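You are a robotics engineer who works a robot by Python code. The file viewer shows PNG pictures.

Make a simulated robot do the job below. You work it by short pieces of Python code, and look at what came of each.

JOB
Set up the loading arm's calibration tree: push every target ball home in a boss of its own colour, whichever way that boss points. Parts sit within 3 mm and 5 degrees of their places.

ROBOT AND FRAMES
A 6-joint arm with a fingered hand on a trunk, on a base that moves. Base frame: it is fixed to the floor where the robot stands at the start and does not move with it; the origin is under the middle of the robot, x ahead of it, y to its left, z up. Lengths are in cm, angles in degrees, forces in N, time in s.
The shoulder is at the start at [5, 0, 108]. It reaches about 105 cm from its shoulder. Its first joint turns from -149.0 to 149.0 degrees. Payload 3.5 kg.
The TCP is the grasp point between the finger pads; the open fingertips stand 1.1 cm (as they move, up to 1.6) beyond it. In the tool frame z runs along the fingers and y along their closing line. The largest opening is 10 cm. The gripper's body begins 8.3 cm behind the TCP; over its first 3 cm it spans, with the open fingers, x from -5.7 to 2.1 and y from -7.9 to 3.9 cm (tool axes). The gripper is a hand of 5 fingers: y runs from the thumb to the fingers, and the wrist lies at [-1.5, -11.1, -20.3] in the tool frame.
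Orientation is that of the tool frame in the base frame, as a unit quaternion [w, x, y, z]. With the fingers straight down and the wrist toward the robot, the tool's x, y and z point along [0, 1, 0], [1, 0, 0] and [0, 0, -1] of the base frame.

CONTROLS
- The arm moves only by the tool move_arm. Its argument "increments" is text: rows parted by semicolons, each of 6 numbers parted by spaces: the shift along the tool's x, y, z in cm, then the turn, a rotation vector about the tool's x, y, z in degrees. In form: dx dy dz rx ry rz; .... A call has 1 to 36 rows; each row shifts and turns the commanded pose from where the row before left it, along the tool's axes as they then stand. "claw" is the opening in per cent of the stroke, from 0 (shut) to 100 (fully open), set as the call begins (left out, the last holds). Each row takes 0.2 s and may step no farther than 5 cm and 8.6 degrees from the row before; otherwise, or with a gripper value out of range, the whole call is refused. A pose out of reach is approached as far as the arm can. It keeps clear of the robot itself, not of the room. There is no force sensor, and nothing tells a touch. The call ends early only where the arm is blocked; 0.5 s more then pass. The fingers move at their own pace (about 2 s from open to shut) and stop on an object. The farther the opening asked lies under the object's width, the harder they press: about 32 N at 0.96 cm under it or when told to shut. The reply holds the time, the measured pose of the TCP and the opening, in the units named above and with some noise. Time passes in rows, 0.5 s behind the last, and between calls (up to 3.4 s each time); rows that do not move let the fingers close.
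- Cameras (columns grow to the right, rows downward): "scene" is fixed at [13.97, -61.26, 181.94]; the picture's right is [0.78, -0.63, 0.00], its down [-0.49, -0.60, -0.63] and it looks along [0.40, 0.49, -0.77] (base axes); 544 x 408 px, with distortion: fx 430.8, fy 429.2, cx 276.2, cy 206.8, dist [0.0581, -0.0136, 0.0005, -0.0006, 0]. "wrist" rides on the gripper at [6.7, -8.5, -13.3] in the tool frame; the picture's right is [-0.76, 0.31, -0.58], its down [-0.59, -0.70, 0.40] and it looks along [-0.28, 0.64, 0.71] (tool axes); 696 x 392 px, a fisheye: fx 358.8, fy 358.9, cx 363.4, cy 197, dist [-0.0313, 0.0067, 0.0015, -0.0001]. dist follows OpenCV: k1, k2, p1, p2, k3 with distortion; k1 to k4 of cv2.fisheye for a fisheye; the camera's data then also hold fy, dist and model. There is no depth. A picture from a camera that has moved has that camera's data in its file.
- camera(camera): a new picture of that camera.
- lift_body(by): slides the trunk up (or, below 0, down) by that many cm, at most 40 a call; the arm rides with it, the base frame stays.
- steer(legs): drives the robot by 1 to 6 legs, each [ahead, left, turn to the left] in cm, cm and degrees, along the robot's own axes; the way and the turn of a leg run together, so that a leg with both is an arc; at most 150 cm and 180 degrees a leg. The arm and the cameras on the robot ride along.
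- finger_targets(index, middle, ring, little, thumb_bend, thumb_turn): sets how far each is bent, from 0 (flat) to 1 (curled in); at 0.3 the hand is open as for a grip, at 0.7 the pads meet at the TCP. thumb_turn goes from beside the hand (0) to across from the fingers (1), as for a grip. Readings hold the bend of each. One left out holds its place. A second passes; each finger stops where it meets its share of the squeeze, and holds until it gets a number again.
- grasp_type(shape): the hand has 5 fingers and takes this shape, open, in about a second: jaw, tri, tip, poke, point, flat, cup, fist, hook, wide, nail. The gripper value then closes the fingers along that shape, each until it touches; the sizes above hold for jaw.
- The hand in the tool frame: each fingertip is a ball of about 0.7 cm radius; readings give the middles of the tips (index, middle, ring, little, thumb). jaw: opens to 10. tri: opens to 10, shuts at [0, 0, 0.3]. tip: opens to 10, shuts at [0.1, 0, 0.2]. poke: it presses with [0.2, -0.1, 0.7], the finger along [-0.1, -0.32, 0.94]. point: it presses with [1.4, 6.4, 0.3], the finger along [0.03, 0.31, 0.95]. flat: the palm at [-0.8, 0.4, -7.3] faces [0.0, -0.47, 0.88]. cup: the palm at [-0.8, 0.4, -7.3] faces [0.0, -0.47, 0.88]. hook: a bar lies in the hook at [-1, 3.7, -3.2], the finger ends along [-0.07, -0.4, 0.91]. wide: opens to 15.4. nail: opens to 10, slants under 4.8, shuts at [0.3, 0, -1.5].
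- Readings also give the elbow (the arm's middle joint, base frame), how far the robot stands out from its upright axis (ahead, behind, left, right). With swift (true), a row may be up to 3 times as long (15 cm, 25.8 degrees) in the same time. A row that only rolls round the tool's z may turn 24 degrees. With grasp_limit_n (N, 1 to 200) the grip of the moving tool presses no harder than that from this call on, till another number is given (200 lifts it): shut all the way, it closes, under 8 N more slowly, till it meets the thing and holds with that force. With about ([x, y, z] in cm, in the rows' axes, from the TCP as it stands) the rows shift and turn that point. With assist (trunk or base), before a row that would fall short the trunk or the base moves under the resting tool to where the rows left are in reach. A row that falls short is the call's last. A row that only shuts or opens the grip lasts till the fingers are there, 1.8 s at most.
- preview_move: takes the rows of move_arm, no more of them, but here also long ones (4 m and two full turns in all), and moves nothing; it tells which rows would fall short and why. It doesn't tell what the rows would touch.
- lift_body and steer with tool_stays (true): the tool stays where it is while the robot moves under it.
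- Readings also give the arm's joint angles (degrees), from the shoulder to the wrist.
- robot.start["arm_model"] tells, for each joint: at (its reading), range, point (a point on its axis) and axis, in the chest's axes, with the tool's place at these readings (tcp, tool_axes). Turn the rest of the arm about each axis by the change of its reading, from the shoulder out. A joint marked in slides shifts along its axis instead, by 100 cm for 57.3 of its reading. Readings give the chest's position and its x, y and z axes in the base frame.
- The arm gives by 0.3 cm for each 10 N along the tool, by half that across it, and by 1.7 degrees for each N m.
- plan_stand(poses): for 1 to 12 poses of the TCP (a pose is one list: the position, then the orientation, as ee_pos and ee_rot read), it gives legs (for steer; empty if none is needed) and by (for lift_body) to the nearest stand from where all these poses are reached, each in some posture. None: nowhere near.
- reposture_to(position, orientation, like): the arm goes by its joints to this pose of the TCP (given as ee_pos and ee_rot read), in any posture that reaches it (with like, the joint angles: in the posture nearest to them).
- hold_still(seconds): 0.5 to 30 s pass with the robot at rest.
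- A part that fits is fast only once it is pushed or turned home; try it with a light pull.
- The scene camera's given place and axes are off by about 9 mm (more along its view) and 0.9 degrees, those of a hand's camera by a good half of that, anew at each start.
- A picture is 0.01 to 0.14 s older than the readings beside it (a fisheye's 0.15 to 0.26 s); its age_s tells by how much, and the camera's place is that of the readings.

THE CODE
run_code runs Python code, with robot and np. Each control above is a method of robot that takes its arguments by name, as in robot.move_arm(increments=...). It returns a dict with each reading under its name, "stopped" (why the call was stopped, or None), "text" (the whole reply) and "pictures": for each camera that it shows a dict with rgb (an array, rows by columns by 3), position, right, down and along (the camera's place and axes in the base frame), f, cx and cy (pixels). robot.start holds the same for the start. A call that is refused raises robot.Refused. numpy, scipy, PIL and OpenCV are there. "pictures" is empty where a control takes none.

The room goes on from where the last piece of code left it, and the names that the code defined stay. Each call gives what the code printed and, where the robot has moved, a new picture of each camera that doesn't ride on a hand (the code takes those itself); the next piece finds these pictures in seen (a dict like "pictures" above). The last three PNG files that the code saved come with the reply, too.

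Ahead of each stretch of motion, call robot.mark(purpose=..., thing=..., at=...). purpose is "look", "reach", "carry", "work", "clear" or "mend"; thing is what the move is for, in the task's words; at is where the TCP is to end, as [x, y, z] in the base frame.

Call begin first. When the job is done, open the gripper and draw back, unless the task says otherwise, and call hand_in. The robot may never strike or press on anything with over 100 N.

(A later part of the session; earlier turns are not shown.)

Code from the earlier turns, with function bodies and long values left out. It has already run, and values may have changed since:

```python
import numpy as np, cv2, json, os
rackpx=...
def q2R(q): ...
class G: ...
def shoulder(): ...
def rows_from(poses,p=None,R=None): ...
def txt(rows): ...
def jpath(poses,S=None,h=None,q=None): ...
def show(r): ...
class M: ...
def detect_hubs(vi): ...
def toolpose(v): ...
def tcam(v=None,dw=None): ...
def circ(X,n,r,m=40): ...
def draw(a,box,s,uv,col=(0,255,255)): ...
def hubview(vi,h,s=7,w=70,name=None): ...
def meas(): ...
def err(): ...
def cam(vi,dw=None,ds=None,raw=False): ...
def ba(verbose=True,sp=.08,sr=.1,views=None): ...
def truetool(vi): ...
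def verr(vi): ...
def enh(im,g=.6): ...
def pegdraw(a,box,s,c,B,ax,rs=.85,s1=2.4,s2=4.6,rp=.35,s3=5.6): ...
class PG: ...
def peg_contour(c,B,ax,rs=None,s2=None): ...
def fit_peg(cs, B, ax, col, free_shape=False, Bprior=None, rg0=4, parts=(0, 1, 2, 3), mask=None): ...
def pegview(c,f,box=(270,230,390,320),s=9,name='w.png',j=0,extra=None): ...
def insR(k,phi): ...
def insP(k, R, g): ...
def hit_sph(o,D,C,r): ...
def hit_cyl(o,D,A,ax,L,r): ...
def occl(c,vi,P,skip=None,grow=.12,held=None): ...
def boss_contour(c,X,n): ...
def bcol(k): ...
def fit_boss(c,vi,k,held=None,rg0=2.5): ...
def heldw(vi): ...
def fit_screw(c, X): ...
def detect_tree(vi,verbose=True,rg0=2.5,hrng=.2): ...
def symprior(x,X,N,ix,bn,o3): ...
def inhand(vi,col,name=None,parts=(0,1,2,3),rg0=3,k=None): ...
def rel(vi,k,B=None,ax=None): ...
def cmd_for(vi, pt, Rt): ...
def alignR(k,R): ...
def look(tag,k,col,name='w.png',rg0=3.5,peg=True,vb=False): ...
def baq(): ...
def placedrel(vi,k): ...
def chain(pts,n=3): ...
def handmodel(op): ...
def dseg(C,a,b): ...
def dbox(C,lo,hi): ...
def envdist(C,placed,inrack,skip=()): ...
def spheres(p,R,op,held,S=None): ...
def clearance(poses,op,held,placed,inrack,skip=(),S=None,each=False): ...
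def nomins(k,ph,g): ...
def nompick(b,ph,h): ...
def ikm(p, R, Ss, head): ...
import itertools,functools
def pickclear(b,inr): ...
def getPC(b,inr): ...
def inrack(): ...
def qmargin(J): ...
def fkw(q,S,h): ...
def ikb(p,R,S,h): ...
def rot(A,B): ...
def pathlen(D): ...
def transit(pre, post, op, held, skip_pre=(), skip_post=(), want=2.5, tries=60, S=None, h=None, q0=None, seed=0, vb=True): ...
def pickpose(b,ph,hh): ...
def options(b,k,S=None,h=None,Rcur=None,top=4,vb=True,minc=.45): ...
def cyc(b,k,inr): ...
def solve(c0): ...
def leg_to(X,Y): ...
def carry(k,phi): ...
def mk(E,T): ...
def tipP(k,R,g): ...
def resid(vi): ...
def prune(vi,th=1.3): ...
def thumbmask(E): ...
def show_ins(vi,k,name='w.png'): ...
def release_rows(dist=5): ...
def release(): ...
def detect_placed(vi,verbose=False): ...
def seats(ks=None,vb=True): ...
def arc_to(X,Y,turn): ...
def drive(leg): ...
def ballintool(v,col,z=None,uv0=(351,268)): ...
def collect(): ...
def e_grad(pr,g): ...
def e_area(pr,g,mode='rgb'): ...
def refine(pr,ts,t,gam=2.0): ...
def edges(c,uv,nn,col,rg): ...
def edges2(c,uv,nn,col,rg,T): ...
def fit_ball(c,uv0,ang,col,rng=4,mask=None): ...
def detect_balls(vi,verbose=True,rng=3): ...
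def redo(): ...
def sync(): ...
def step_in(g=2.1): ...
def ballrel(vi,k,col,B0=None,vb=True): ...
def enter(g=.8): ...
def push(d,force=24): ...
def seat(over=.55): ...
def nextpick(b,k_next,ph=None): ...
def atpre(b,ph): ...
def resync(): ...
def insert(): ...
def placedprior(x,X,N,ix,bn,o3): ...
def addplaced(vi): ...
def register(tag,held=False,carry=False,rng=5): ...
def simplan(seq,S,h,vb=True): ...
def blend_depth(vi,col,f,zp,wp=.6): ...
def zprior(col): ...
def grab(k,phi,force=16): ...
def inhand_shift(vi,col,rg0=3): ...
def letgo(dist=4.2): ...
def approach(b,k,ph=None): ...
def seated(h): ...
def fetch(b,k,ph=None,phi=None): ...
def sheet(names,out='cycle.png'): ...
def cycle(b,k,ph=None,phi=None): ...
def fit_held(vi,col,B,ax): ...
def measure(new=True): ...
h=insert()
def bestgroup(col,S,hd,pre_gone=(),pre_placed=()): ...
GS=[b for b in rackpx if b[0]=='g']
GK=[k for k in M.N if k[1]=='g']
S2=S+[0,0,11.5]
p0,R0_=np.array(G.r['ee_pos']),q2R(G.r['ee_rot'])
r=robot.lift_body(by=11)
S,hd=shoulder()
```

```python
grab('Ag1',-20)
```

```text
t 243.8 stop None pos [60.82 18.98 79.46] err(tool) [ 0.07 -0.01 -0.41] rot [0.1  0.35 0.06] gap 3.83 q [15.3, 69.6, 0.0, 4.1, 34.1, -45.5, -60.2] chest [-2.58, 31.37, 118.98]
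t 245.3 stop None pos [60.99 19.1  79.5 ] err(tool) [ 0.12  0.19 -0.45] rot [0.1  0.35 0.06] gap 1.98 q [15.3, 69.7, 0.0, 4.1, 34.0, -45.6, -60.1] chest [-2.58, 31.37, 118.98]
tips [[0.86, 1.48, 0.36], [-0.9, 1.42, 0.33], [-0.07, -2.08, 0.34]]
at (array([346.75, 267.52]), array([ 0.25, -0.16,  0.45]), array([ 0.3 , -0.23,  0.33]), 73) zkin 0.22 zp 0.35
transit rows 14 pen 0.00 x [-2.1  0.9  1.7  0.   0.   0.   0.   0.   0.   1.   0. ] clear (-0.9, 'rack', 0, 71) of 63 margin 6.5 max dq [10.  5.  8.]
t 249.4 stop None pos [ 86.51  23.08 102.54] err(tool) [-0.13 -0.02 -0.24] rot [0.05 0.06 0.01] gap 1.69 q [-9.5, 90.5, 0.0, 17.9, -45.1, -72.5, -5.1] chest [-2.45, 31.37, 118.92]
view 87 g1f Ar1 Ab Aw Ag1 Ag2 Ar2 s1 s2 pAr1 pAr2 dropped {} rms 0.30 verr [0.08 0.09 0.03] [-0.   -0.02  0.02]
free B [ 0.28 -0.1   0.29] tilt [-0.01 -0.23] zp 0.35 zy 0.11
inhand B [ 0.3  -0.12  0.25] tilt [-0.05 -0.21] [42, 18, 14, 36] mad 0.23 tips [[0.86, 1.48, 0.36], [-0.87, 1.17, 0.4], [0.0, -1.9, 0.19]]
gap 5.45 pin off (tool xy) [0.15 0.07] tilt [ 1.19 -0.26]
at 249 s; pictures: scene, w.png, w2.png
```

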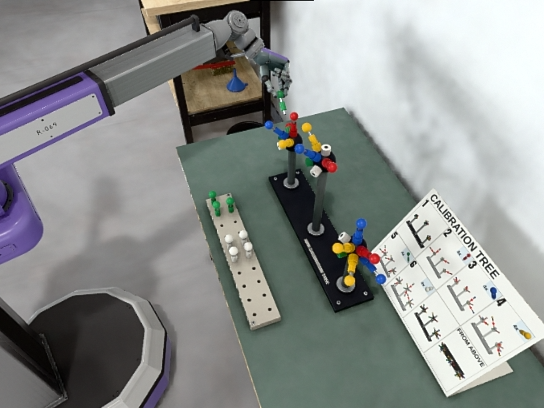

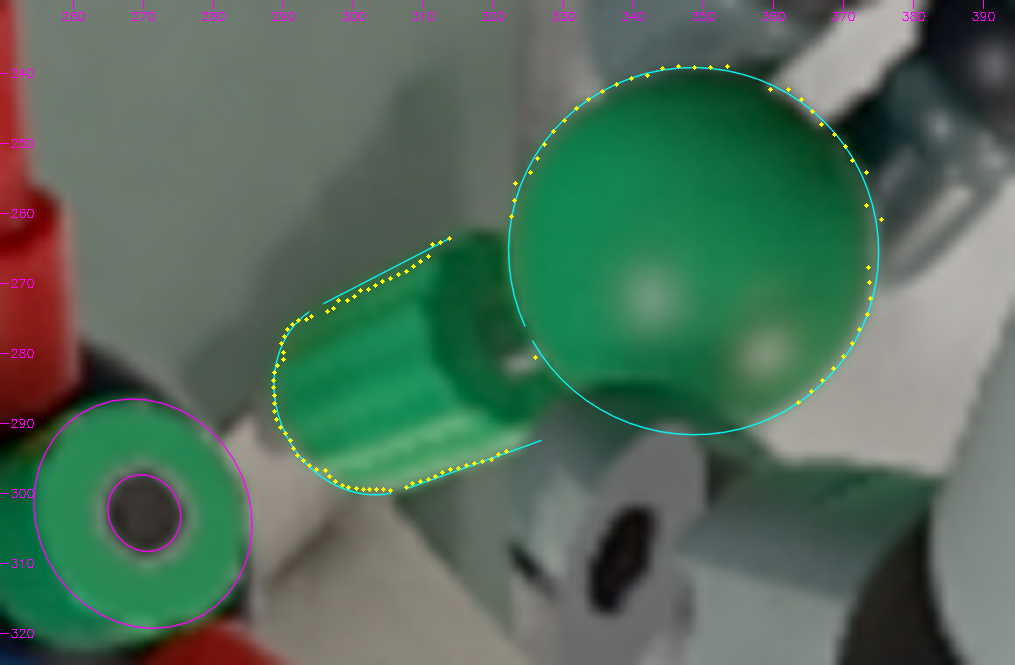

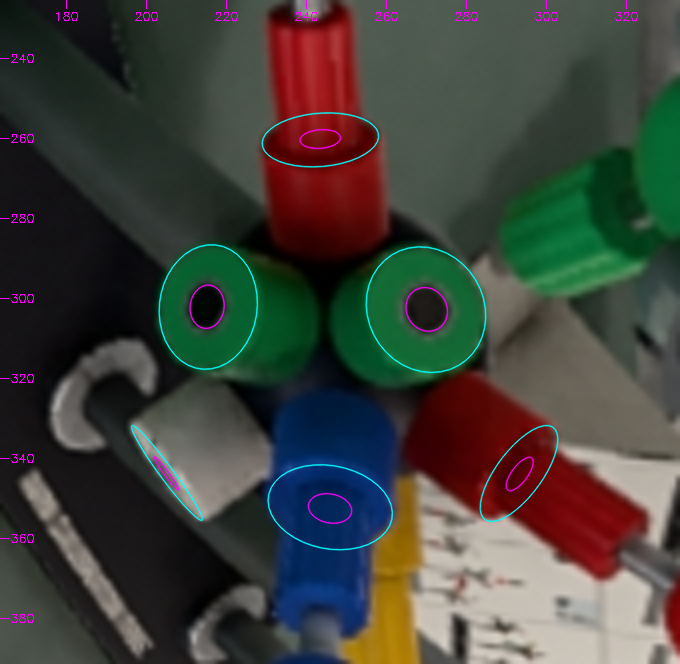

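```python
cycle('g1f','Ag2')
```

```text
gap 5.45 pin off (tool xy) [0.15 0.07] tilt [ 1.19 -0.26]
t 250.7 stop None pos [ 85.43  20.64 100.54] err(tool) [-0.09 -0.15 -0.25] rot [-0.06  0.33 -0.03] gap 1.69 q [-7.9, 88.9, 0.0, 17.2, -45.7, -69.8, -5.5] chest [-2.45, 31.36, 118.92]
view 88 Ar1 Ab Aw Ag1 Ag2 Ar2 s1 s2 pAr2 dropped {} rms 0.35 verr [0.05 0.04 0.09] [-0.06 -0.05  0.01]
shift [-0.01  0.   -0.03] n [43, 18, 12]
gap 2.24 pin off (tool xy) [ 0.03 -0.04] tilt [0.28 0.03]
gap 2.24 pin off (tool xy) [ 0.03 -0.04] tilt [0.28 0.03]
t 252.2 stop None pos [85.26 19.48 99.75] err(tool) [-0.22 -0.01 -0.3 ] rot [-0.06  0.33 -0.03] gap 1.69 q [-7.1, 88.3, 0.0, 17.0, -45.7, -68.8, -5.6] chest [-2.45, 31.36, 118.92]
view 89 Ar1 Ab Aw Ag1 Ag2 Ar2 s1 s2 pAr2 dropped {} rms 0.37 verr [-0.11 -0.07  0.12] [-0.06 -0.06 -0.06]
gap 0.66 pin off (tool xy) [-0.09 -0.06] tilt [ 0.26 -0.12]
ball moved px [ 0.04 -0.1 ] n 48 height: on axis 5.61 by size 5.56 side -0.12
t 253.4 stop None pos [85.07 19.03 99.3 ] err(tool) [-0.15 -0.02 -0.75] rot [-0.1  -0.05 -0.13] gap 1.55 q [-6.8, 87.8, 0.0, 16.9, -46.1, -68.4, -5.8] chest [-2.53, 31.66, 118.95]
give [ 0.06 -0.01 -0.45] tips [[1.07, 1.49, 0.46], [-0.87, 1.02, 0.36], [0.01, -1.72, 0.2]]
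view 90 Ab Aw Ag2 Ar2 s1 s2 pAr2 dropped {'Ag1': [-1.9, 0.1]} rms 0.30 verr [-0.06  0.04 -0.02] [ 0.1  -0.11 -0.07]
gap 0.09 pin off (tool xy) [-0.04 -0.07] tilt [-0.01 -0.02]
ball moved px [ 1.59 -2.22] n 45 height: on axis 5.12 by size 5.12 side -0.00
seated True
-----
g1f Ag2 [(103.73, -40.0, -45.0, 21.0, 0.92, 32.0, 3.66, 236.0), (104.38, -40.0, -50.0, 21.0, 0.92, 33.0, 3.73, 236.0)]
transit rows 13 pen 0.00 x [ 1.2  6.  -0.6  1.5  0.7  0.4 -0.   0.   0.   0.   0. ] clear (2.04, 'PAg1', 0, 20) of 57 margin 9.9 max dq [12.  4. 12.]
t 256.3 stop None pos [ 85.97  21.69 101.69] err(tool) [-0.29 -0.09 -0.23] rot [ 0.26 -0.03 -0.11] gap 3.94 q [-8.8, 89.7, 0.0, 17.5, -46.1, -71.2, -5.7] chest [-2.44, 31.43, 118.86]
view 91 g1f Ar1 Ab Aw Ag2 Ar2 s1 s2 pAr2 pAg1 dropped {'Ag1': [-1.4, 0.3]} rms 0.25 verr [-0.01  0.    0.09] [-0.06 -0.03 -0.02]
ball moved px [0.68 0.18] n 60 height: on axis 5.06 by size 4.94 side -0.02
t 259.8 stop None pos [59.43 14.96 83.87] err(tool) [ 0.13  0.07 -0.53] rot [-0.16 -0.03 -0.1 ] gap 3.93 q [19.9, 74.0, 0.0, 3.4, 33.6, -51.5, -62.1] chest [-2.59, 31.49, 118.93]
view 92 g0n g1n g1f Ab Ay Aw Ag2 A pAr1 pAr2 pAb pAy dropped {} rms 0.29 verr [ 0.09 -0.07 -0.03] [ 0.02  0.02 -0.07]
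ball in tool [ 0.08 -0.21  4.6 ] tilt [-0.04 -0.02]
resync [ 0.29  0.04 -0.06] [0.05 0.11 0.38]
t 261.1 stop None pos [59.45 14.95 79.33] err(tool) [ 0.03 -0.    0.08] rot [-0.09 -0.31 -0.16] gap 3.93 q [20.0, 69.6, 0.0, 4.2, 35.7, -48.0, -65.4] chest [-2.59, 31.49, 118.93]
t 262.6 stop None pos [59.45 14.95 79.35] err(tool) [ 0.03 -0.    0.06] rot [-0.09 -0.31 -0.16] gap 1.88 q [20.0, 69.7, 0.0, 4.2, 35.6, -48.0, -65.4] chest [-2.59, 31.49, 118.93]
tips [[0.86, 1.52, 0.39], [-0.86, 1.53, 0.37], [0.07, -1.78, 0.24]]
at (array([350.38, 269.73]), array([ 0.09, -0.23,  0.31]), array([ 0.08, -0.22,  0.33]), 73) zkin 0.23 zp 0.26
transit rows 17 pen 0.00 x [0. 0. 0. 0. 0. 0. 0. 0. 0. 0. 0.] clear (-0.79, 'rack', 0, 71) of 86 margin 16.2 max dq [14.  5. 10.]
t 267.3 stop None pos [78.49 26.34 93.11] err(tool) [-0.02  0.01  0.02] rot [ 0.08  0.06 -0.11] gap 1.72 q [-15.6, 70.5, 0.0, 9.9, -97.1, -49.1, 11.4] chest [-2.57, 31.47, 118.9]
view 93 Ab Ay Aw Ag2 Ar2 s1 s2 pAr2 dropped {} rms 0.36 verr [-0.    0.1  -0.03] [-0.02  0.04  0.03]
free B [ 0.06 -0.11  0.09] tilt [-0.42 -0.77] zp 0.26 zy 0.17
inhand B [ 0.02 -0.07  0.17] tilt [-0.39 -0.88] [39, 18, 3, 22] mad 0.13 tips [[0.75, 1.48, 0.38], [-0.93, 1.48, 0.39], [0.07, -1.78, 0.24]]
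gap 5.20 pin off (tool xy) [0.01 0.06] tilt [ 0.76 -0.85]
at 267 s; pictures: scene, cycle.png
```

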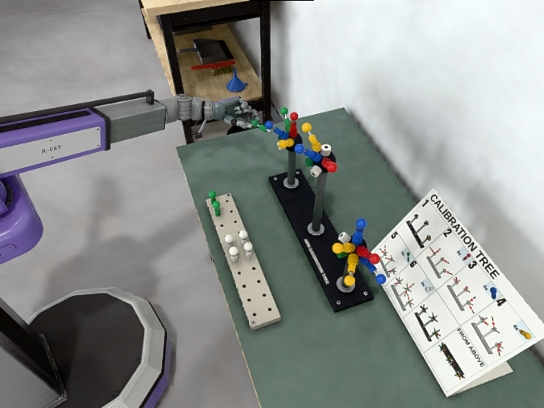

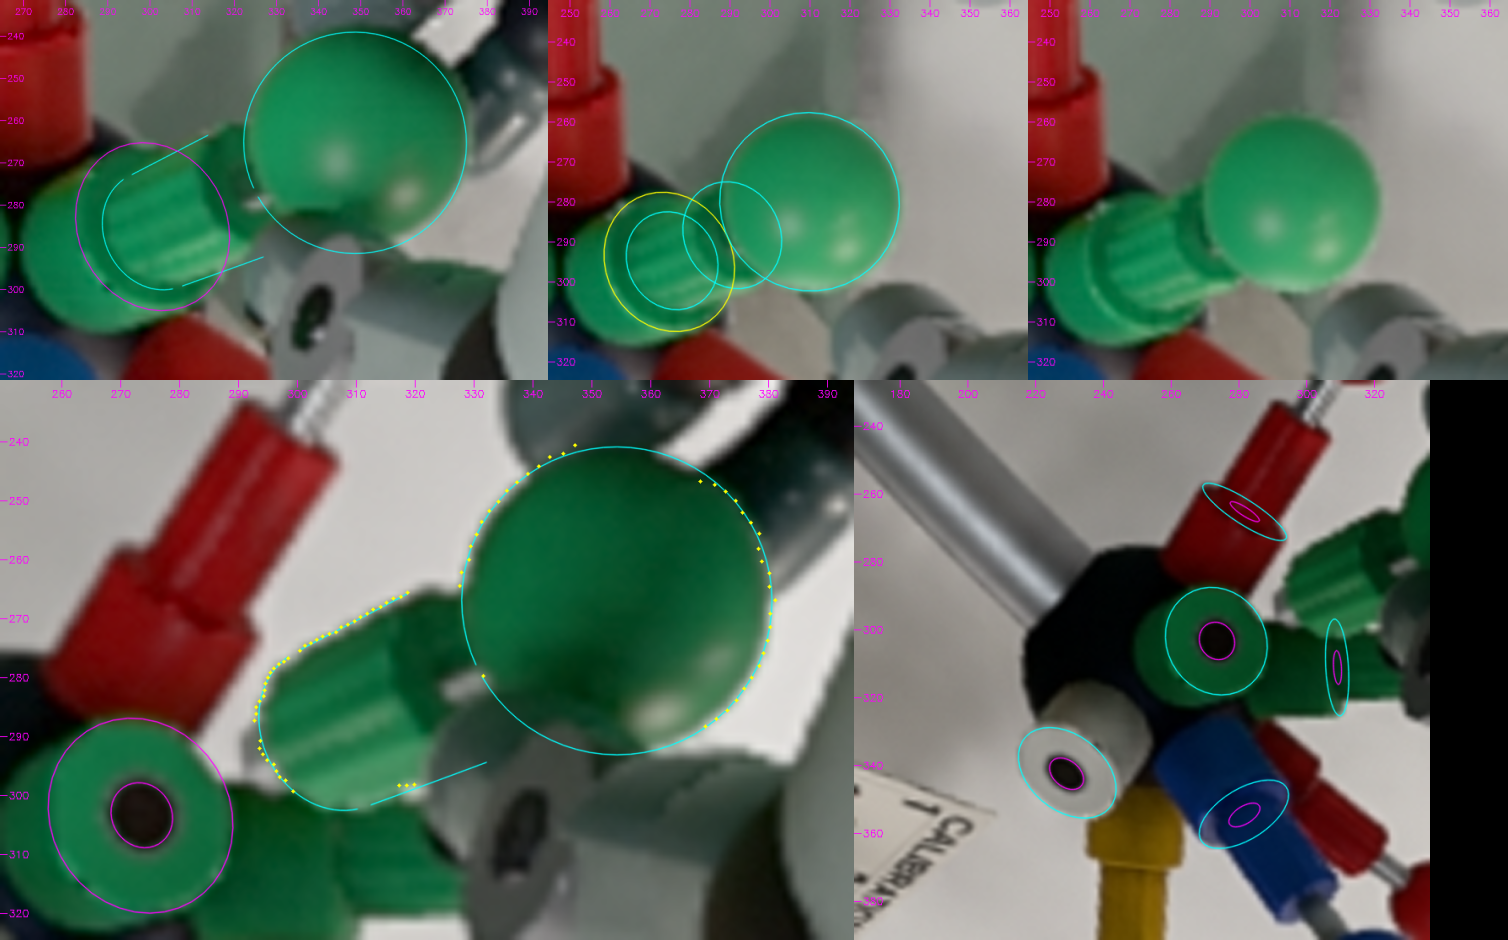

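```python
print(G.k, G.vi, inrack(), M.placed)
cycle('g1n','Cg')
```

```text
Ag2 93 ['g0n', 'g1n', 'w0n', 'w0f', 'w1n', 'w1f'] {'Ar1': 14, 'Ar2': 21, 'Br': 29, 'Cr': 35, 'Cb2': 41, 'Cb1': 47, 'Bb': 54, 'Ab': 60, 'Ay': 66, 'By': 72, 'Cy1': 78, 'Cy2': 84, 'Ag1': 91}
gap 5.20 pin off (tool xy) [0.01 0.06] tilt [ 0.76 -0.85]
t 268.6 stop None pos [79.07 23.17 93.03] err(tool) [ 0.04 -0.13  0.13] rot [-0.13 -0.2  -0.11] gap 1.71 q [-12.6, 70.1, 0.0, 9.8, -100.3, -45.4, 12.8] chest [-2.57, 31.46, 118.9]
view 94 Ab Ay Aw Ar2 s1 s2 pAr2 dropped {'Ag2': [-1.3, -0.2]} rms 0.39 verr [ 0.15 -0.02  0.01] [-0.05 -0.03  0.02]
shift [-0.02 -0.    0.1 ] n [40, 17, 0]
gap 2.05 pin off (tool xy) [-0.05 -0.12] tilt [-0.18  0.13]
gap 2.05 pin off (tool xy) [-0.05 -0.12] tilt [-0.18  0.13]
t 270.0 stop None pos [79.55 22.07 92.89] err(tool) [ 0.1  -0.06  0.06] rot [-0.13 -0.2  -0.11] gap 1.71 q [-11.5, 70.1, 0.0, 10.0, -100.8, -44.4, 13.0] chest [-2.58, 31.46, 118.9]
view 95 Ab Ay Aw Ag2 Ar2 s1 s2 dropped {} rms 0.35 verr [-0.04  0.07  0.01] [ 0.01 -0.03  0.  ]
gap 0.89 pin off (tool xy) [0.05 0.13] tilt [-0.21  0.04]
ball moved px [0.18 0.21] n 42 height: on axis 5.86 by size 5.84 side 0.12
t 271.3 stop None pos [79.81 21.36 92.97] err(tool) [ 0.01 -0.   -0.52] rot [-0.2  -0.16 -0.05] gap 1.65 q [-10.5, 70.2, 0.0, 10.1, -101.2, -43.5, 13.2] chest [-2.55, 31.54, 118.85]
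give [-0.09  0.05 -0.59] tips [[0.89, 1.31, 0.3], [-1.01, 1.31, 0.27], [0.02, -1.79, 0.18]]
view 96 Ab Ay Aw Ar2 s1 s2 dropped {'Ag2': [-1.5, 0.6]} rms 0.33 verr [ 0.01  0.14 -0.05] [ 0.05 -0.01  0.04]
gap -0.01 pin off (tool xy) [0.01 0.08] tilt [-0.24  0.21]
ball moved px [2.25 0.12] n 40 height: on axis 5.06 by size 5.18 side 0.01
seated True
-----
g1n Cg [(239.44, -40.0, -135.0, 3.0, 0.7, 33.0, 3.73, 346.0), (239.63, -40.0, -140.0, 3.0, 0.7, 34.0, 3.59, 347.0)]
transit rows 18 pen 0.00 x [-0.3  1.7  1.2 -0.2  0.  -0.1  0.   0.   0.   1.   0. ] clear (2.08, 'PAg2', 0, 20) of 86 margin 5.1 max dq [11.  3.  8.]
t 274.1 stop None pos [78.83 24.87 92.84] err(tool) [0.13 0.02 0.03] rot [-0.19 -0.26 -0.18] gap 3.8 q [-14.1, 70.0, 0.0, 9.8, -99.6, -46.9, 12.5] chest [-2.54, 31.46, 119.0]
view 97 Ab Ay Aw Ar2 s1 s2 pAr2 pAg2 dropped {'Ag2': [-1.5, 0.3]} rms 0.32 verr [-0.02 -0.14 -0.05] [ 0.01 -0.04 -0.06]
ball moved px [ 1.1  -0.32] n 51 height: on axis 5.12 by size 5.07 side -0.01
t 278.8 stop None pos [55.21 16.2  83.25] err(tool) [-0.05 -0.07  0.11] rot [ 0.12 -0.22 -0.01] gap 3.77 q [20.7, 72.1, 0.0, 1.1, 34.5, -50.1, -64.1] chest [-2.59, 31.32, 118.87]
view 98 g0n g1n Ar1 Ab Aw Ag2 A pAr1 pAb pAy pAg1 pAg2 dropped {} rms 0.20 verr [-0.06 -0.14  0.01] [-0.04 -0.02 -0.03]
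ball in tool [ 0.28 -0.08  4.17] tilt [-0.3  -0.06]
resync [-0.2   0.03  0.02] [-0.01  0.   -0.02]
t 279.9 stop None pos [55.29 16.37 79.28] err(tool) [-0.02 -0.03  0.21] rot [ 0.02 -0.05  0.02] gap 3.77 q [20.4, 67.9, 0.0, 1.8, 36.6, -46.6, -67.1] chest [-2.58, 31.32, 118.87]
t 281.2 stop None pos [55.29 16.37 79.32] err(tool) [-0.02 -0.03  0.17] rot [ 0.02 -0.05  0.02] gap 1.9 q [20.4, 68.0, 0.0, 1.8, 36.5, -46.6, -67.0] chest [-2.58, 31.32, 118.87]
tips [[0.84, 1.4, 0.39], [-0.85, 1.51, 0.42], [-0.06, -1.94, 0.31]]
at (array([350.08, 271.98]), array([ 0.  , -0.28,  0.41]), array([ 0.05, -0.33,  0.33]), 76) zkin 0.22 zp 0.32
transit rows 37 pen 0.00 x [0. 0. 0. 0. 0. 0. 0. 0. 0. 1. 0.] clear (-0.71, 'rack', 0, 71) of 194 margin 4.0 max dq [2. 3. 7.]
t 290.0 stop None pos [ 54.43 -22.67  91.58] err(tool) [ 0.14 -0.03  0.16] rot [0.16 0.18 0.26] gap 1.48 q [55.8, 71.9, 0.0, 9.0, 74.4, -62.6, 128.9] chest [-2.69, 31.27, 118.89]
view 99 g0n w0f w1n w1f Cy1 Cr Cg Cy2 s3 s4 pCb2 pCy2 dropped {} rms 0.27 verr [ 0.02  0.   -0.03] [0.03 0.   0.  ]
free B [-0.12 -0.25  0.15] tilt [-0.73  1.07] zp 0.32 zy 0.19
inhand B [-0.16 -0.21  0.22] tilt [-0.69  0.99] [30, 18, 6, 35] mad 0.14 tips [[0.83, 1.25, 0.36], [-0.97, 1.28, 0.39], [-0.09, -1.88, 0.25]]
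gap 5.16 pin off (tool xy) [-0.12  0.14] tilt [0.55 0.86]
at 290 s; pictures: scene, cycle.png
```

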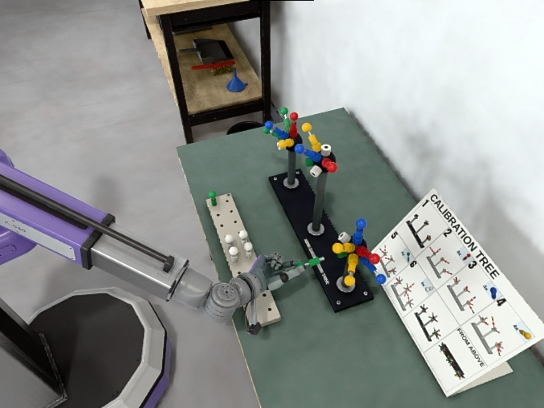

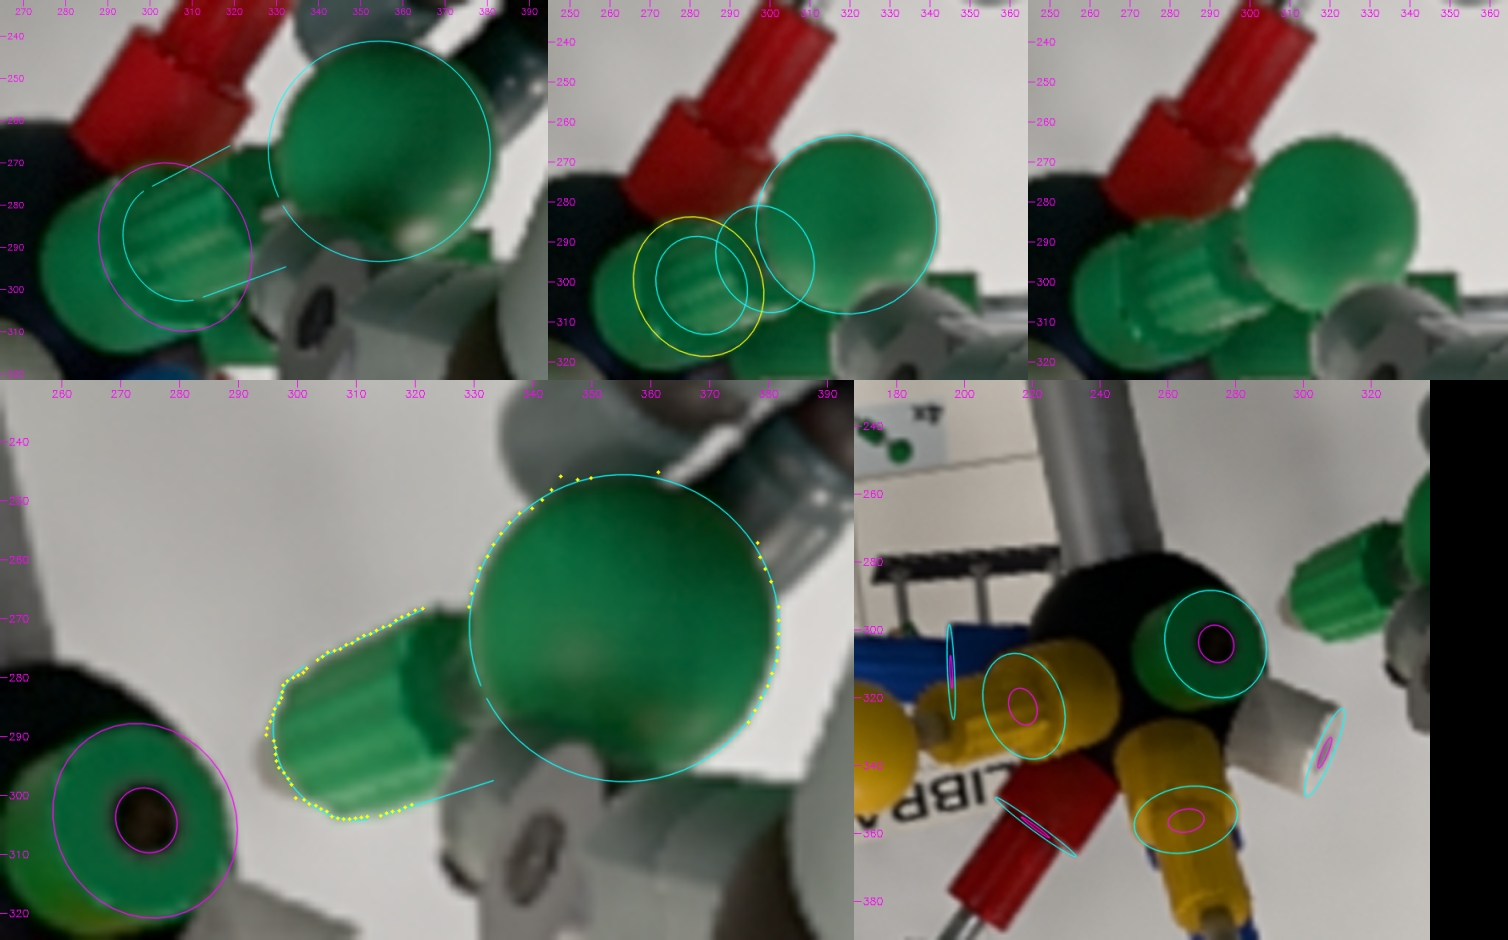

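```python
cycle('g0n','Bg')
```

```text
gap 5.16 pin off (tool xy) [-0.12  0.14] tilt [0.55 0.86]
t 291.2 stop None pos [ 57.15 -23.95  91.7 ] err(tool) [ 0.28 -0.1   0.09] rot [-0.34 -0.09 -0.12] gap 1.48 q [54.1, 72.4, 0.0, 10.3, 75.0, -61.1, 129.2] chest [-2.68, 31.27, 118.89]
view 100 g0n w0n w0f w1n w1f Cy1 Cr Cg Cy2 s3 s4 pCb2 pCy2 dropped {} rms 0.31 verr [ 0.05 -0.02 -0.1 ] [ 0.01 -0.01 -0.04]
shift [-0.    0.    0.15] n [30, 18, 6]
gap 2.11 pin off (tool xy) [0.03 0.1 ] tilt [0.04 0.4 ]
gap 2.11 pin off (tool xy) [0.03 0.1 ] tilt [0.04 0.4 ]
t 292.4 stop None pos [ 58.29 -24.26  91.96] err(tool) [ 0.13 -0.05 -0.03] rot [-0.4   0.06 -0.15] gap 1.48 q [53.4, 72.8, 0.0, 10.8, 74.9, -60.6, 129.8] chest [-2.67, 31.27, 118.89]
view 101 g0n w0n w0f w1f Cy1 Cr Cg Cy2 s3 s4 pCb2 pCy2 dropped {} rms 0.35 verr [-0.03  0.08 -0.12] [-0.01  0.04 -0.03]
gap 0.92 pin off (tool xy) [-0.02  0.01] tilt [-0.01  0.39]
ball moved px [-0.56 -0.37] n 40 height: on axis 5.78 by size 5.86 side -0.01
t 293.5 stop None pos [ 59.07 -24.54  91.96] err(tool) [ 0.19 -0.01 -0.57] rot [-0.39  0.01  0.04] gap 1.43 q [52.9, 73.1, 0.0, 11.3, 74.9, -60.3, 130.2] chest [-2.7, 31.41, 119.02]
give [ 0.06  0.04 -0.55] tips [[0.92, 1.17, 0.33], [-0.93, 1.31, 0.33], [0.14, -1.67, 0.18]]
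view 102 g0n w0n w0f w1f Cy1 Cr Cg Cy2 s3 s4 pCb2 pCy2 dropped {} rms 0.35 verr [-0.07 -0.07  0.01] [-0.03  0.04 -0.06]
gap -0.06 pin off (tool xy) [-0.04 -0.06] tilt [-0.1   0.39]
ball moved px [ 2.06 -2.81] n 41 height: on axis 4.99 by size 5.05 side -0.00
seated True
-----
g0n Bg [(178.27, -130.0, -155.0, 11.0, 3.71, 18.0, 3.89, 309.0), (179.17, -125.0, -155.0, 13.0, 3.71, 18.0, 3.89, 311.0)]
transit rows 44 pen 0.00 x [0. 0. 0. 0. 0. 0. 0. 0. 0. 1. 0.] clear (2.24, 'PCg', 0, 10) of 234 margin 12.0 max dq [1. 2. 7.]
t 296.3 stop None pos [ 55.74 -23.35  91.59] err(tool) [0.22 0.06 0.07] rot [-0.27 -0.04 -0.04] gap 3.76 q [55.1, 72.0, 0.0, 9.7, 75.1, -61.9, 128.4] chest [-2.55, 31.19, 118.94]
view 103 g0n w0n w0f w1n w1f Cy1 Cr Cg Cy2 s3 s4 pCb2 pCy2 pCg dropped {} rms 0.34 verr [ 0.1  -0.04  0.1 ] [ 0.02 -0.05 -0.03]
ball moved px [-0.05 -0.05] n 61 height: on axis 5.00 by size 5.13 side 0.00
t 303.3 stop None pos [56.13  8.2  88.25] err(tool) [  5.09 -11.63  -4.89] rot [-18.89  34.56  76.93] gap 3.76 q [31.6, 78.1, 0.0, 11.1, 40.9, -96.1, -58.0] chest [-2.5, 31.36, 118.96]
view 104 g0n Ay Aw A dropped {} rms 0.24 verr [-0.05  0.05  0.03] [-0.03 -0.04  0.11]
ball in tool [ 3.4   8.39 12.47] tilt [33.3  -6.71]
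CHECK PICK
at 303 s; pictures: scene, push.png, w2.png, w.png
```

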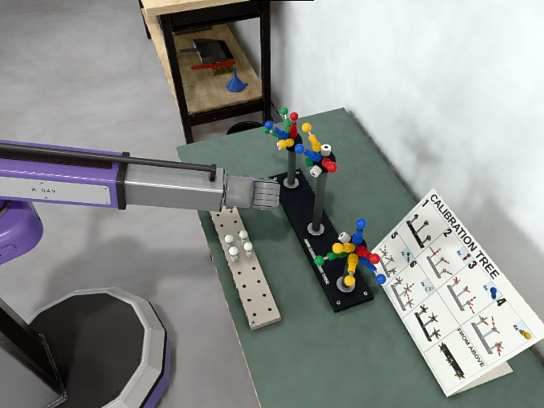

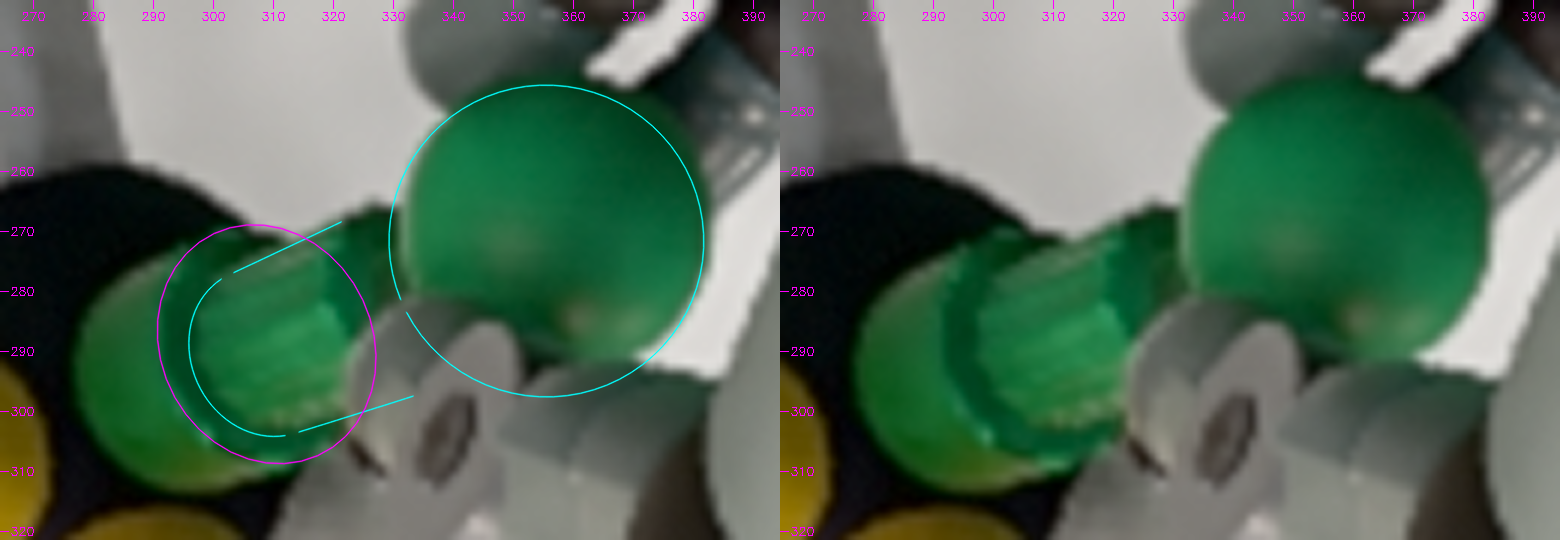

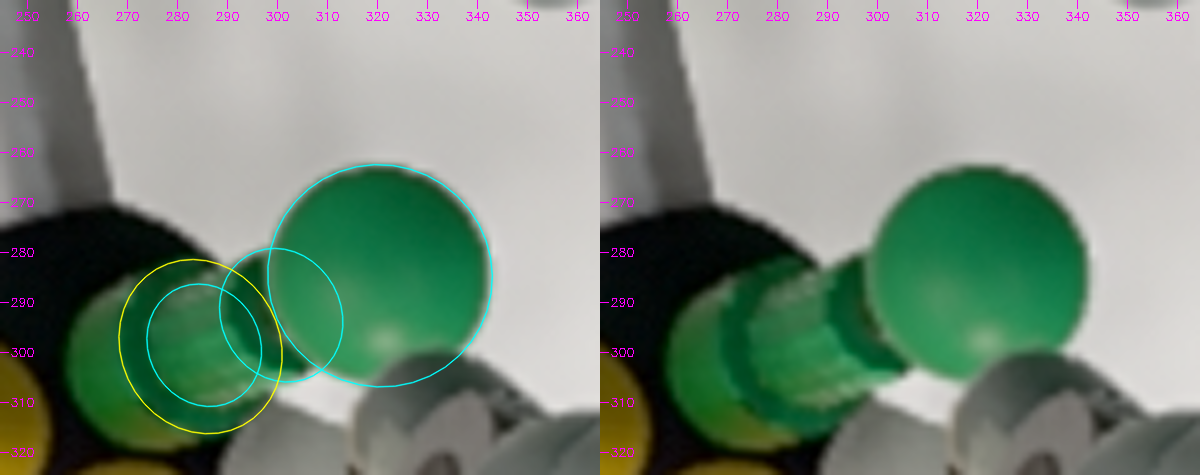

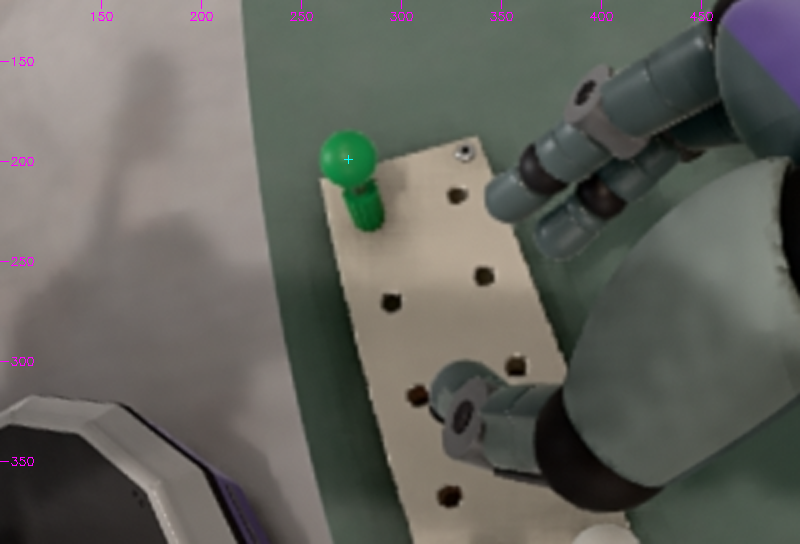

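```python
import inspect
G.log=G.log[:-2]
rs_=[robot.camera(camera='wrist') for _ in range(8)]
print([ (r['ee_pos'],r['ee_rot']) for r in rs_[:3]] if 'ee_pos' in rs_[0] else rs_[0].keys())
S,hd=shoulder()
for ph in range(-170,-60,10):
    print(ph,[ikb(*pickpose('g0n',ph,x),S,hd).round(0)[3:].tolist() for x in (0,8)])
for ph in range(-180,180,15):
    Q=[nomins('Bg',ph,g) for g in(-.8,6.5)]; J=np.array([ikb(*x,S,hd) for x in Q])
    print('ins',ph,J[:,3:].round(0).tolist(),round(qmargin(J).min()),clearance(Q,True,False,list(M.placed),[],skip=('Bg',),S=S)[:2])
```

```text
dict_keys(['stopped', 'text', 'taken', 'pictures'])
-170 [[12.0, 10.0, -109.0, -164.0], [11.0, 11.0, -116.0, -162.0]]
-160 [[12.0, 15.0, -107.0, -155.0], [11.0, 16.0, -114.0, -153.0]]
-150 [[11.0, 20.0, -105.0, -147.0], [10.0, 21.0, -111.0, -145.0]]
-140 [[11.0, 24.0, -102.0, -140.0], [10.0, 25.0, -108.0, -137.0]]
-130 [[10.0, 28.0, -98.0, -132.0], [9.0, 28.0, -104.0, -129.0]]
-120 [[9.0, 31.0, -93.0, -125.0], [8.0, 31.0, -99.0, -121.0]]
-110 [[8.0, 34.0, -88.0, -118.0], [7.0, 34.0, -94.0, -114.0]]
-100 [[8.0, 36.0, -83.0, -111.0], [6.0, 36.0, -89.0, -107.0]]
-90 [[7.0, 38.0, -77.0, -104.0], [5.0, 37.0, -83.0, -100.0]]
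-80 [[6.0, 39.0, -71.0, -97.0], [4.0, 38.0, -77.0, -92.0]]
-70 [[4.0, 40.0, -64.0, -90.0], [3.0, 38.0, -71.0, -84.0]]
ins -180 [[7.0, -78.0, -55.0, -116.0], [5.0, -80.0, -59.0, -112.0]] 32 (4.79, 'Bw2')
ins -165 [[6.0, -73.0, -46.0, -109.0], [3.0, -76.0, -49.0, -103.0]] 23 (4.36, 'PAy')
ins -150 [[5.0, -69.0, -35.0, -101.0], [2.0, -74.0, -38.0, -94.0]] 15 (3.73, 'PAy')
ins -135 [[4.0, -66.0, -24.0, -93.0], [1.0, -75.0, -27.0, -82.0]] 7 (3.62, 'PAy')
ins -120 [[3.0, -68.0, -12.0, -79.0], [0.0, -86.0, -15.0, -59.0]] 2 (4.06, 'PAy')
ins -105 [[3.0, -153.0, -3.0, 17.0], [0.0, -142.0, -9.0, 7.0]] -7 (4.65, 'PAy')
ins -90 [[3.0, 150.0, -14.0, 85.0], [0.0, 169.0, -17.0, 66.0]] -5 (4.19, 'PAy')
ins -75 [[4.0, 149.0, -26.0, 97.0], [1.0, 160.0, -28.0, 86.0]] 4 (4.17, 'PAy')
ins -60 [[4.0, 153.0, -37.0, 106.0], [1.0, 160.0, -40.0, 98.0]] 4 (4.13, 'PAy')
ins -45 [[5.0, 158.0, -48.0, 113.0], [3.0, 163.0, -52.0, 108.0]] 1 (4.27, 'PAy')
ins -30 [[7.0, 164.0, -58.0, 121.0], [4.0, 168.0, -62.0, 116.0]] -4 (4.66, 'Bw2')
ins -15 [[8.0, 171.0, -67.0, 129.0], [5.0, 174.0, -71.0, 125.0]] -10 (4.84, 'Bw2')
ins 0 [[9.0, 179.0, -74.0, 137.0], [6.0, -178.0, -79.0, 134.0]] -15 (5.1, 'Bw2')
ins 15 [[10.0, -172.0, -80.0, 145.0], [8.0, -170.0, -85.0, 143.0]] -8 (3.73, 'rack')
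ins 30 [[11.0, -163.0, -85.0, 154.0], [9.0, -161.0, -90.0, 153.0]] 1 (2.88, 'rack')
ins 45 [[12.0, -153.0, -89.0, 164.0], [9.0, -151.0, -94.0, 163.0]] 8 (2.83, 'rack')
ins 60 [[12.0, -143.0, -91.0, 173.0], [10.0, -141.0, -96.0, 173.0]] -1 (3.51, 'rack')
ins 75 [[13.0, -133.0, -91.0, -177.0], [10.0, -131.0, -96.0, -177.0]] -5 (3.8, 'PAb')
ins 90 [[13.0, -124.0, -90.0, -167.0], [10.0, -122.0, -95.0, -166.0]] 5 (3.58, 'PAb')
ins 105 [[12.0, -114.0, -88.0, -158.0], [10.0, -113.0, -93.0, -156.0]] 14 (3.72, 'PAy')
ins 120 [[12.0, -106.0, -84.0, -149.0], [9.0, -104.0, -88.0, -147.0]] 23 (3.78, 'PAy')
ins 135 [[11.0, -98.0, -78.0, -140.0], [8.0, -97.0, -83.0, -137.0]] 30 (4.31, 'PAy')
ins 150 [[10.0, -91.0, -72.0, -132.0], [7.0, -90.0, -76.0, -129.0]] 32 (4.57, 'Bw2')
ins 165 [[9.0, -84.0, -64.0, -124.0], [6.0, -84.0, -68.0, -120.0]] 34 (4.63, 'Bw2')
at 303 s; pictures: none, as the robot has not moved
```

```python
L=[l for l in G.log if l[4]>G.t_drive]
dpm=np.median([np.array(l[2])-l[0] for l in L],0); print(dpm)
v=G.views[-1]; print(v.keys())
G.p=np.mean([[56.08,8.18,88.2],[56.13,8.2,88.25]],0); G.R=q2R(np.array([-0.2965,0.4625,0.8305,0.095])/np.linalg.norm([-0.2965,0.4625,0.8305,0.095]))
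v['pc'],v['Rc']=G.p.copy(),G.R.copy(); G.t_drive=303.0
print(ikb(G.p,G.R,S,hd))
def prev(P,step=1):
    P=list(P[step-1::step])+([P[-1]] if len(P)%step else [])
    rows,_,_=rows_from(P); r=robot.preview_move(increments=txt(rows)); return r
for ph in (-70,-80,-90,-100,-110,-130):
    P,pen=transit([(G.p,G.R)],[pickpose('g0n',ph,7.5),pickpose('g0n',ph,3.9)],True,False,skip_post=inrack())
    r=prev(P+[pickpose('g0n',ph,0)]); print(ph,r['text'][:600]); print(jpath(P)[:,5:].round().tolist())
```

```text
[-0.01 -0.03 -0.06]
dict_keys(['position', 'right', 'down', 'along', 'f', 'cx', 'cy', 'fy', 'dist', 'model', 'age_s', 'rgb', 'std', 'tag', 'pc', 'Rc', 'pm', 'qm', 'tips', 'q', 'base', 'chest'])
[ 31.64  78.01   0.    11.03  40.87 -95.99 -58.07]
transit rows 9 pen 0.00 x [0. 0. 0. 0. 0. 0. 0. 0. 0. 0. 0.] clear (6.35, 'PBb', 3, 66) of 38 margin 19.8 max dq [1. 5. 5.]
-70 would fall short: row 2, 3, 4, 5, 6 (row 2: the arm would meet the robot's body; short by 0.9 cm and 3.0 degrees; another posture of the arm reaches the last pose; with assist the robot looks for a place from which the rows are in reach)
fingertips at the last pose, as now bent (base frame): [[57.7, 23.2, 79.0], [59.0, 22.1, 79.0], [57.4, 17.9, 83.5], [58.3, 17.4, 84.3], [55.0, 18.6, 79.2]]
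[[-95.0, -59.0], [-93.0, -62.0], [-89.0, -66.0], [-85.0, -71.0], [-80.0, -75.0], [-75.0, -80.0], [-70.0, -85.0], [-68.0, -87.0], [-67.0, -87.0]]
transit rows 10 pen 0.00 x [0. 0. 0. 0. 0. 0. 0. 0. 0. 0. 0.] clear (6.16, 'PBb', 5, 66) of 43 margin 19.5 max dq [1. 3. 5.]
-80 would fall short: row 2, 3, 4, 5, 6, 7, 8 (row 2: the arm would meet the robot's body; short by 1.0 cm and 4.0 degrees; another posture of the arm reaches the last pose; with assist the robot looks for a place from which the rows are in reach)
fingertips at the last pose, as now bent (base frame): [[57.2, 23.4, 79.0], [58.7, 22.6, 79.0], [57.9, 18.1, 83.6], [58.8, 17.7, 84.4], [55.4, 18.3, 79.2]]
[[-96.0, -59.0], [-94.0, -62.0], [-92.0, -66.0], [-89.0, -72.0], [-86.0, -77.0], [-83.0, -82.0], [-80.0, -88.0], [-76.0, -93.0], [-74.0, -94.0], [-74.0, -95.0]]
transit rows 11 pen 0.00 x [0. 0. 0. 0. 0. 0. 0. 0. 0. 0. 0.] clear (5.86, 'PBb', 9, 66) of 48 margin 19.3 max dq [1. 2. 6.]
-90 would fall short: row 2, 3, 4, 5, 6, 7, 8, 9 (row 2: the arm would meet the robot's body; short by 0.8 cm and 4.0 degrees; another posture of the arm reaches the last pose; with assist the robot looks for a place from which the rows are in reach)
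fingertips at the last pose, as now bent (base frame): [[56.7, 23.5, 79.0], [58.3, 22.9, 79.0], [58.3, 18.4, 83.5], [59.3, 18.2, 84.3], [55.8, 18.2, 79.2]]
[[-96.0, -59.0], [-95.0, -62.0], [-94.0, -67.0], [-92.0, -73.0], [-91.0, -78.0], [-89.0, -84.0], [-87.0, -89.0], [-85.0, -95.0], [-82.0, -100.0], [-80.0, -102.0], [-80.0, -102.0]]
transit rows 12 pen 0.00 x [0. 0. 0. 0. 0. 0. 0. 0. 0. 0. 0.] clear (5.42, 'PBb', 13, 66) of 52 margin 19.1 max dq [1. 2. 6.]
-100 would fall short: row 2, 3, 4, 5, 6, 7, 8, 9, 10, 11 (row 2: the arm would meet the robot's body; short by 0.8 cm and 4.0 degrees; another posture of the arm reaches the last pose; with assist the robot looks for a place from which the rows are in reach)
fingertips at the last pose, as now bent (base frame): [[56.2, 23.5, 79.0], [57.9, 23.2, 79.0], [58.6, 18.8, 83.6], [59.6, 18.7, 84.4], [56.2, 18.1, 79.2]]
[[-96.0, -59.0], [-96.0, -62.0], [-95.0, -67.0], [-95.0, -73.0], [-94.0, -79.0], [-93.0, -85.0], [-92.0, -90.0], [-91.0, -96.0], [-90.0, -102.0], [-88.0, -107.0], [-86.0, -109.0], [-86.0, -109.0]]
transit rows 13 pen 0.00 x [0. 0. 0. 0. 0. 0. 0. 0. 0. 0. 0.] clear (4.83, 'PBb', 17, 66) of 57 margin 18.5 max dq [1. 2. 6.]
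-110 would fall short: row 2, 3, 4, 5, 6, 7, 8, 9, 10, 11, 12 (row 2: the arm would meet the robot's body; short by 0.7 cm and 4.0 degrees; another posture of the arm reaches the last pose; with assist the robot looks for a place from which the rows are in reach)
fingertips at the last pose, as now bent (base frame): [[55.7, 23.4, 79.0], [57.4, 23.4, 79.0], [58.9, 19.2, 83.5], [59.9, 19.3, 84.3], [56.7, 18.1, 79.2]]
[[-96.0, -59.0], [-96.0, -62.0], [-96.0, -67.0], [-96.0, -73.0], [-96.0, -79.0], [-96.0, -85.0], [-96.0, -91.0], [-96.0, -97.0], [-95.0, -103.0], [-95.0, -109.0], [-93.0, -114.0], [-92.0, -116.0], [-91.0, -116.0]]
transit rows 15 pen 0.00 x [0. 0. 0. 0. 0. 0. 0. 0. 0. 0. 0.] clear (3.46, 'PBb', 27, 66) of 71 margin 11.2 max dq [2. 2. 6.]
-130 would fall short: row 2, 3, 4, 5, 6, 7, 8, 9, 10, 11, 12, 13, 14 (row 2: the arm would meet the robot's body; short by 0.6 cm and 4.0 degrees; another posture of the arm reaches the last pose; with assist the robot looks for a place from which the rows are in reach)
fingertips at the last pose, as now bent (base frame): [[54.8, 23.0, 79.0], [56.4, 23.6, 79.0], [59.3, 20.1, 83.6], [60.2, 20.6, 84.4], [57.5, 18.3, 79.3]]
[[-96.0, -59.0], [-97.0, -63.0], [-98.0, -68.0], [-99.0, -74.0], [-100.0, -80.0], [-101.0, -86.0], [-102.0, -92.0], [-103.0, -98.0], [-103.0, -105.0], [-104.0, -111.0], [-104.0, -117.0], [-104.0, -123.0], [-103.0, -128.0], [-101.0, -130.0], [-101.0, -131.0]]
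at 303 s; pictures: scene
```

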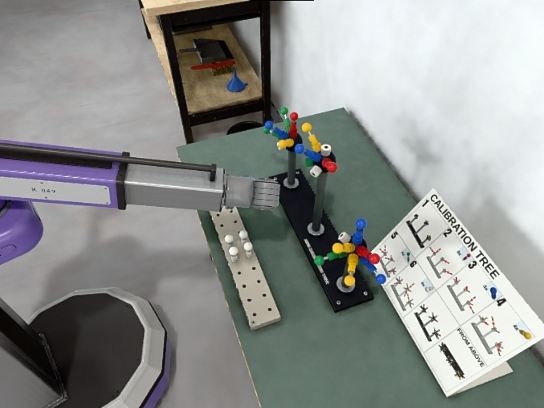

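```python
import re
q0=ikb(G.p,G.R,S,hd)
def jp(q6,q7):
    q=q0.copy(); q[5]=q6; q[6]=q7; return fkw(q,S,hd)
LIM={}
for q7 in range(-170,1,10):
    way=[jp(a,-58) for a in(-80,-60,-45)]+[jp(-45,x) for x in np.linspace(-58,q7,5)[1:]]
    q6s=list(np.arange(-48,-116,-2.5)); P=way+[jp(a,q7) for a in q6s]
    t=prev(P)['text']; m=re.search(r'would fall short: row (\d+)',t)
    LIM[q7]=q6s[int(m.group(1))-1-len(way)] if m and int(m.group(1))>len(way) else None
    p,R=jp(LIM[q7] or -115,q7); w=p+R@[-1.5,-11.1,-20.3]; u=R.T@(S-w); u/=np.linalg.norm(u)
    print(q7,LIM[q7],u.round(2),t[:110].replace('\n',' ') if not LIM[q7] else re.search(r'\(row \d+: ([^;]*)',t).group(1))
```

```text
-170 None [ 0.16  0.97 -0.2 ] every row is in reach fingertips at the last pose, as now bent (base frame): [[52.3, 10.5, 88.6], [53.4, 11.3,
-160 None [ 0.31  0.93 -0.17] every row is in reach fingertips at the last pose, as now bent (base frame): [[52.0, 10.8, 88.7], [53.4, 11.5,
-150 None [ 0.45  0.88 -0.13] every row is in reach fingertips at the last pose, as now bent (base frame): [[51.6, 10.6, 88.8], [53.2, 11.2,
-140 None [ 0.58  0.81 -0.08] every row is in reach fingertips at the last pose, as now bent (base frame): [[51.3, 10.9, 89.1], [52.9, 11.3,
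-130 None [ 0.7   0.72 -0.01] every row is in reach fingertips at the last pose, as now bent (base frame): [[50.7, 11.2, 89.4], [52.4, 11.5,
-120 None [0.79 0.61 0.07] every row is in reach fingertips at the last pose, as now bent (base frame): [[50.4, 11.2, 89.6], [52.1, 11.3,
-110 -113.0 [0.87 0.49 0.12] the arm would meet the robot's body
-100 -103.0 [0.96 0.27 0.08] the arm would meet the robot's body
-90 -93.0 [1.   0.03 0.04] the arm would meet the robot's body
-80 -88.0 [ 0.98 -0.16  0.08] the arm would meet the robot's body
-70 -90.5 [ 0.94 -0.27  0.21] the arm would meet the robot's body
-60 -95.5 [ 0.86 -0.34  0.38] the arm would meet the robot's body
-50 -108.0 [ 0.73 -0.3   0.62] the arm would meet the robot's body
-40 None [ 0.58 -0.3   0.76] every row is in reach fingertips at the last pose, as now bent (base frame): [[51.1, 13.4, 92.6], [51.2, 12.4,
-30 None [ 0.45 -0.37  0.81] every row is in reach fingertips at the last pose, as now bent (base frame): [[51.5, 13.6, 92.7], [51.4, 12.6,
-20 None [ 0.31 -0.43  0.85] every row is in reach fingertips at the last pose, as now bent (base frame): [[51.9, 13.7, 92.9], [51.5, 12.7,
-10 None [ 0.16 -0.46  0.87] every row is in reach fingertips at the last pose, as now bent (base frame): [[52.4, 13.8, 92.9], [51.8, 12.8,
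0 None [-0.   -0.47  0.88] every row is in reach fingertips at the last pose, as now bent (base frame): [[52.8, 14.0, 92.9], [51.9, 13.1,
at 303 s; pictures: scene
```

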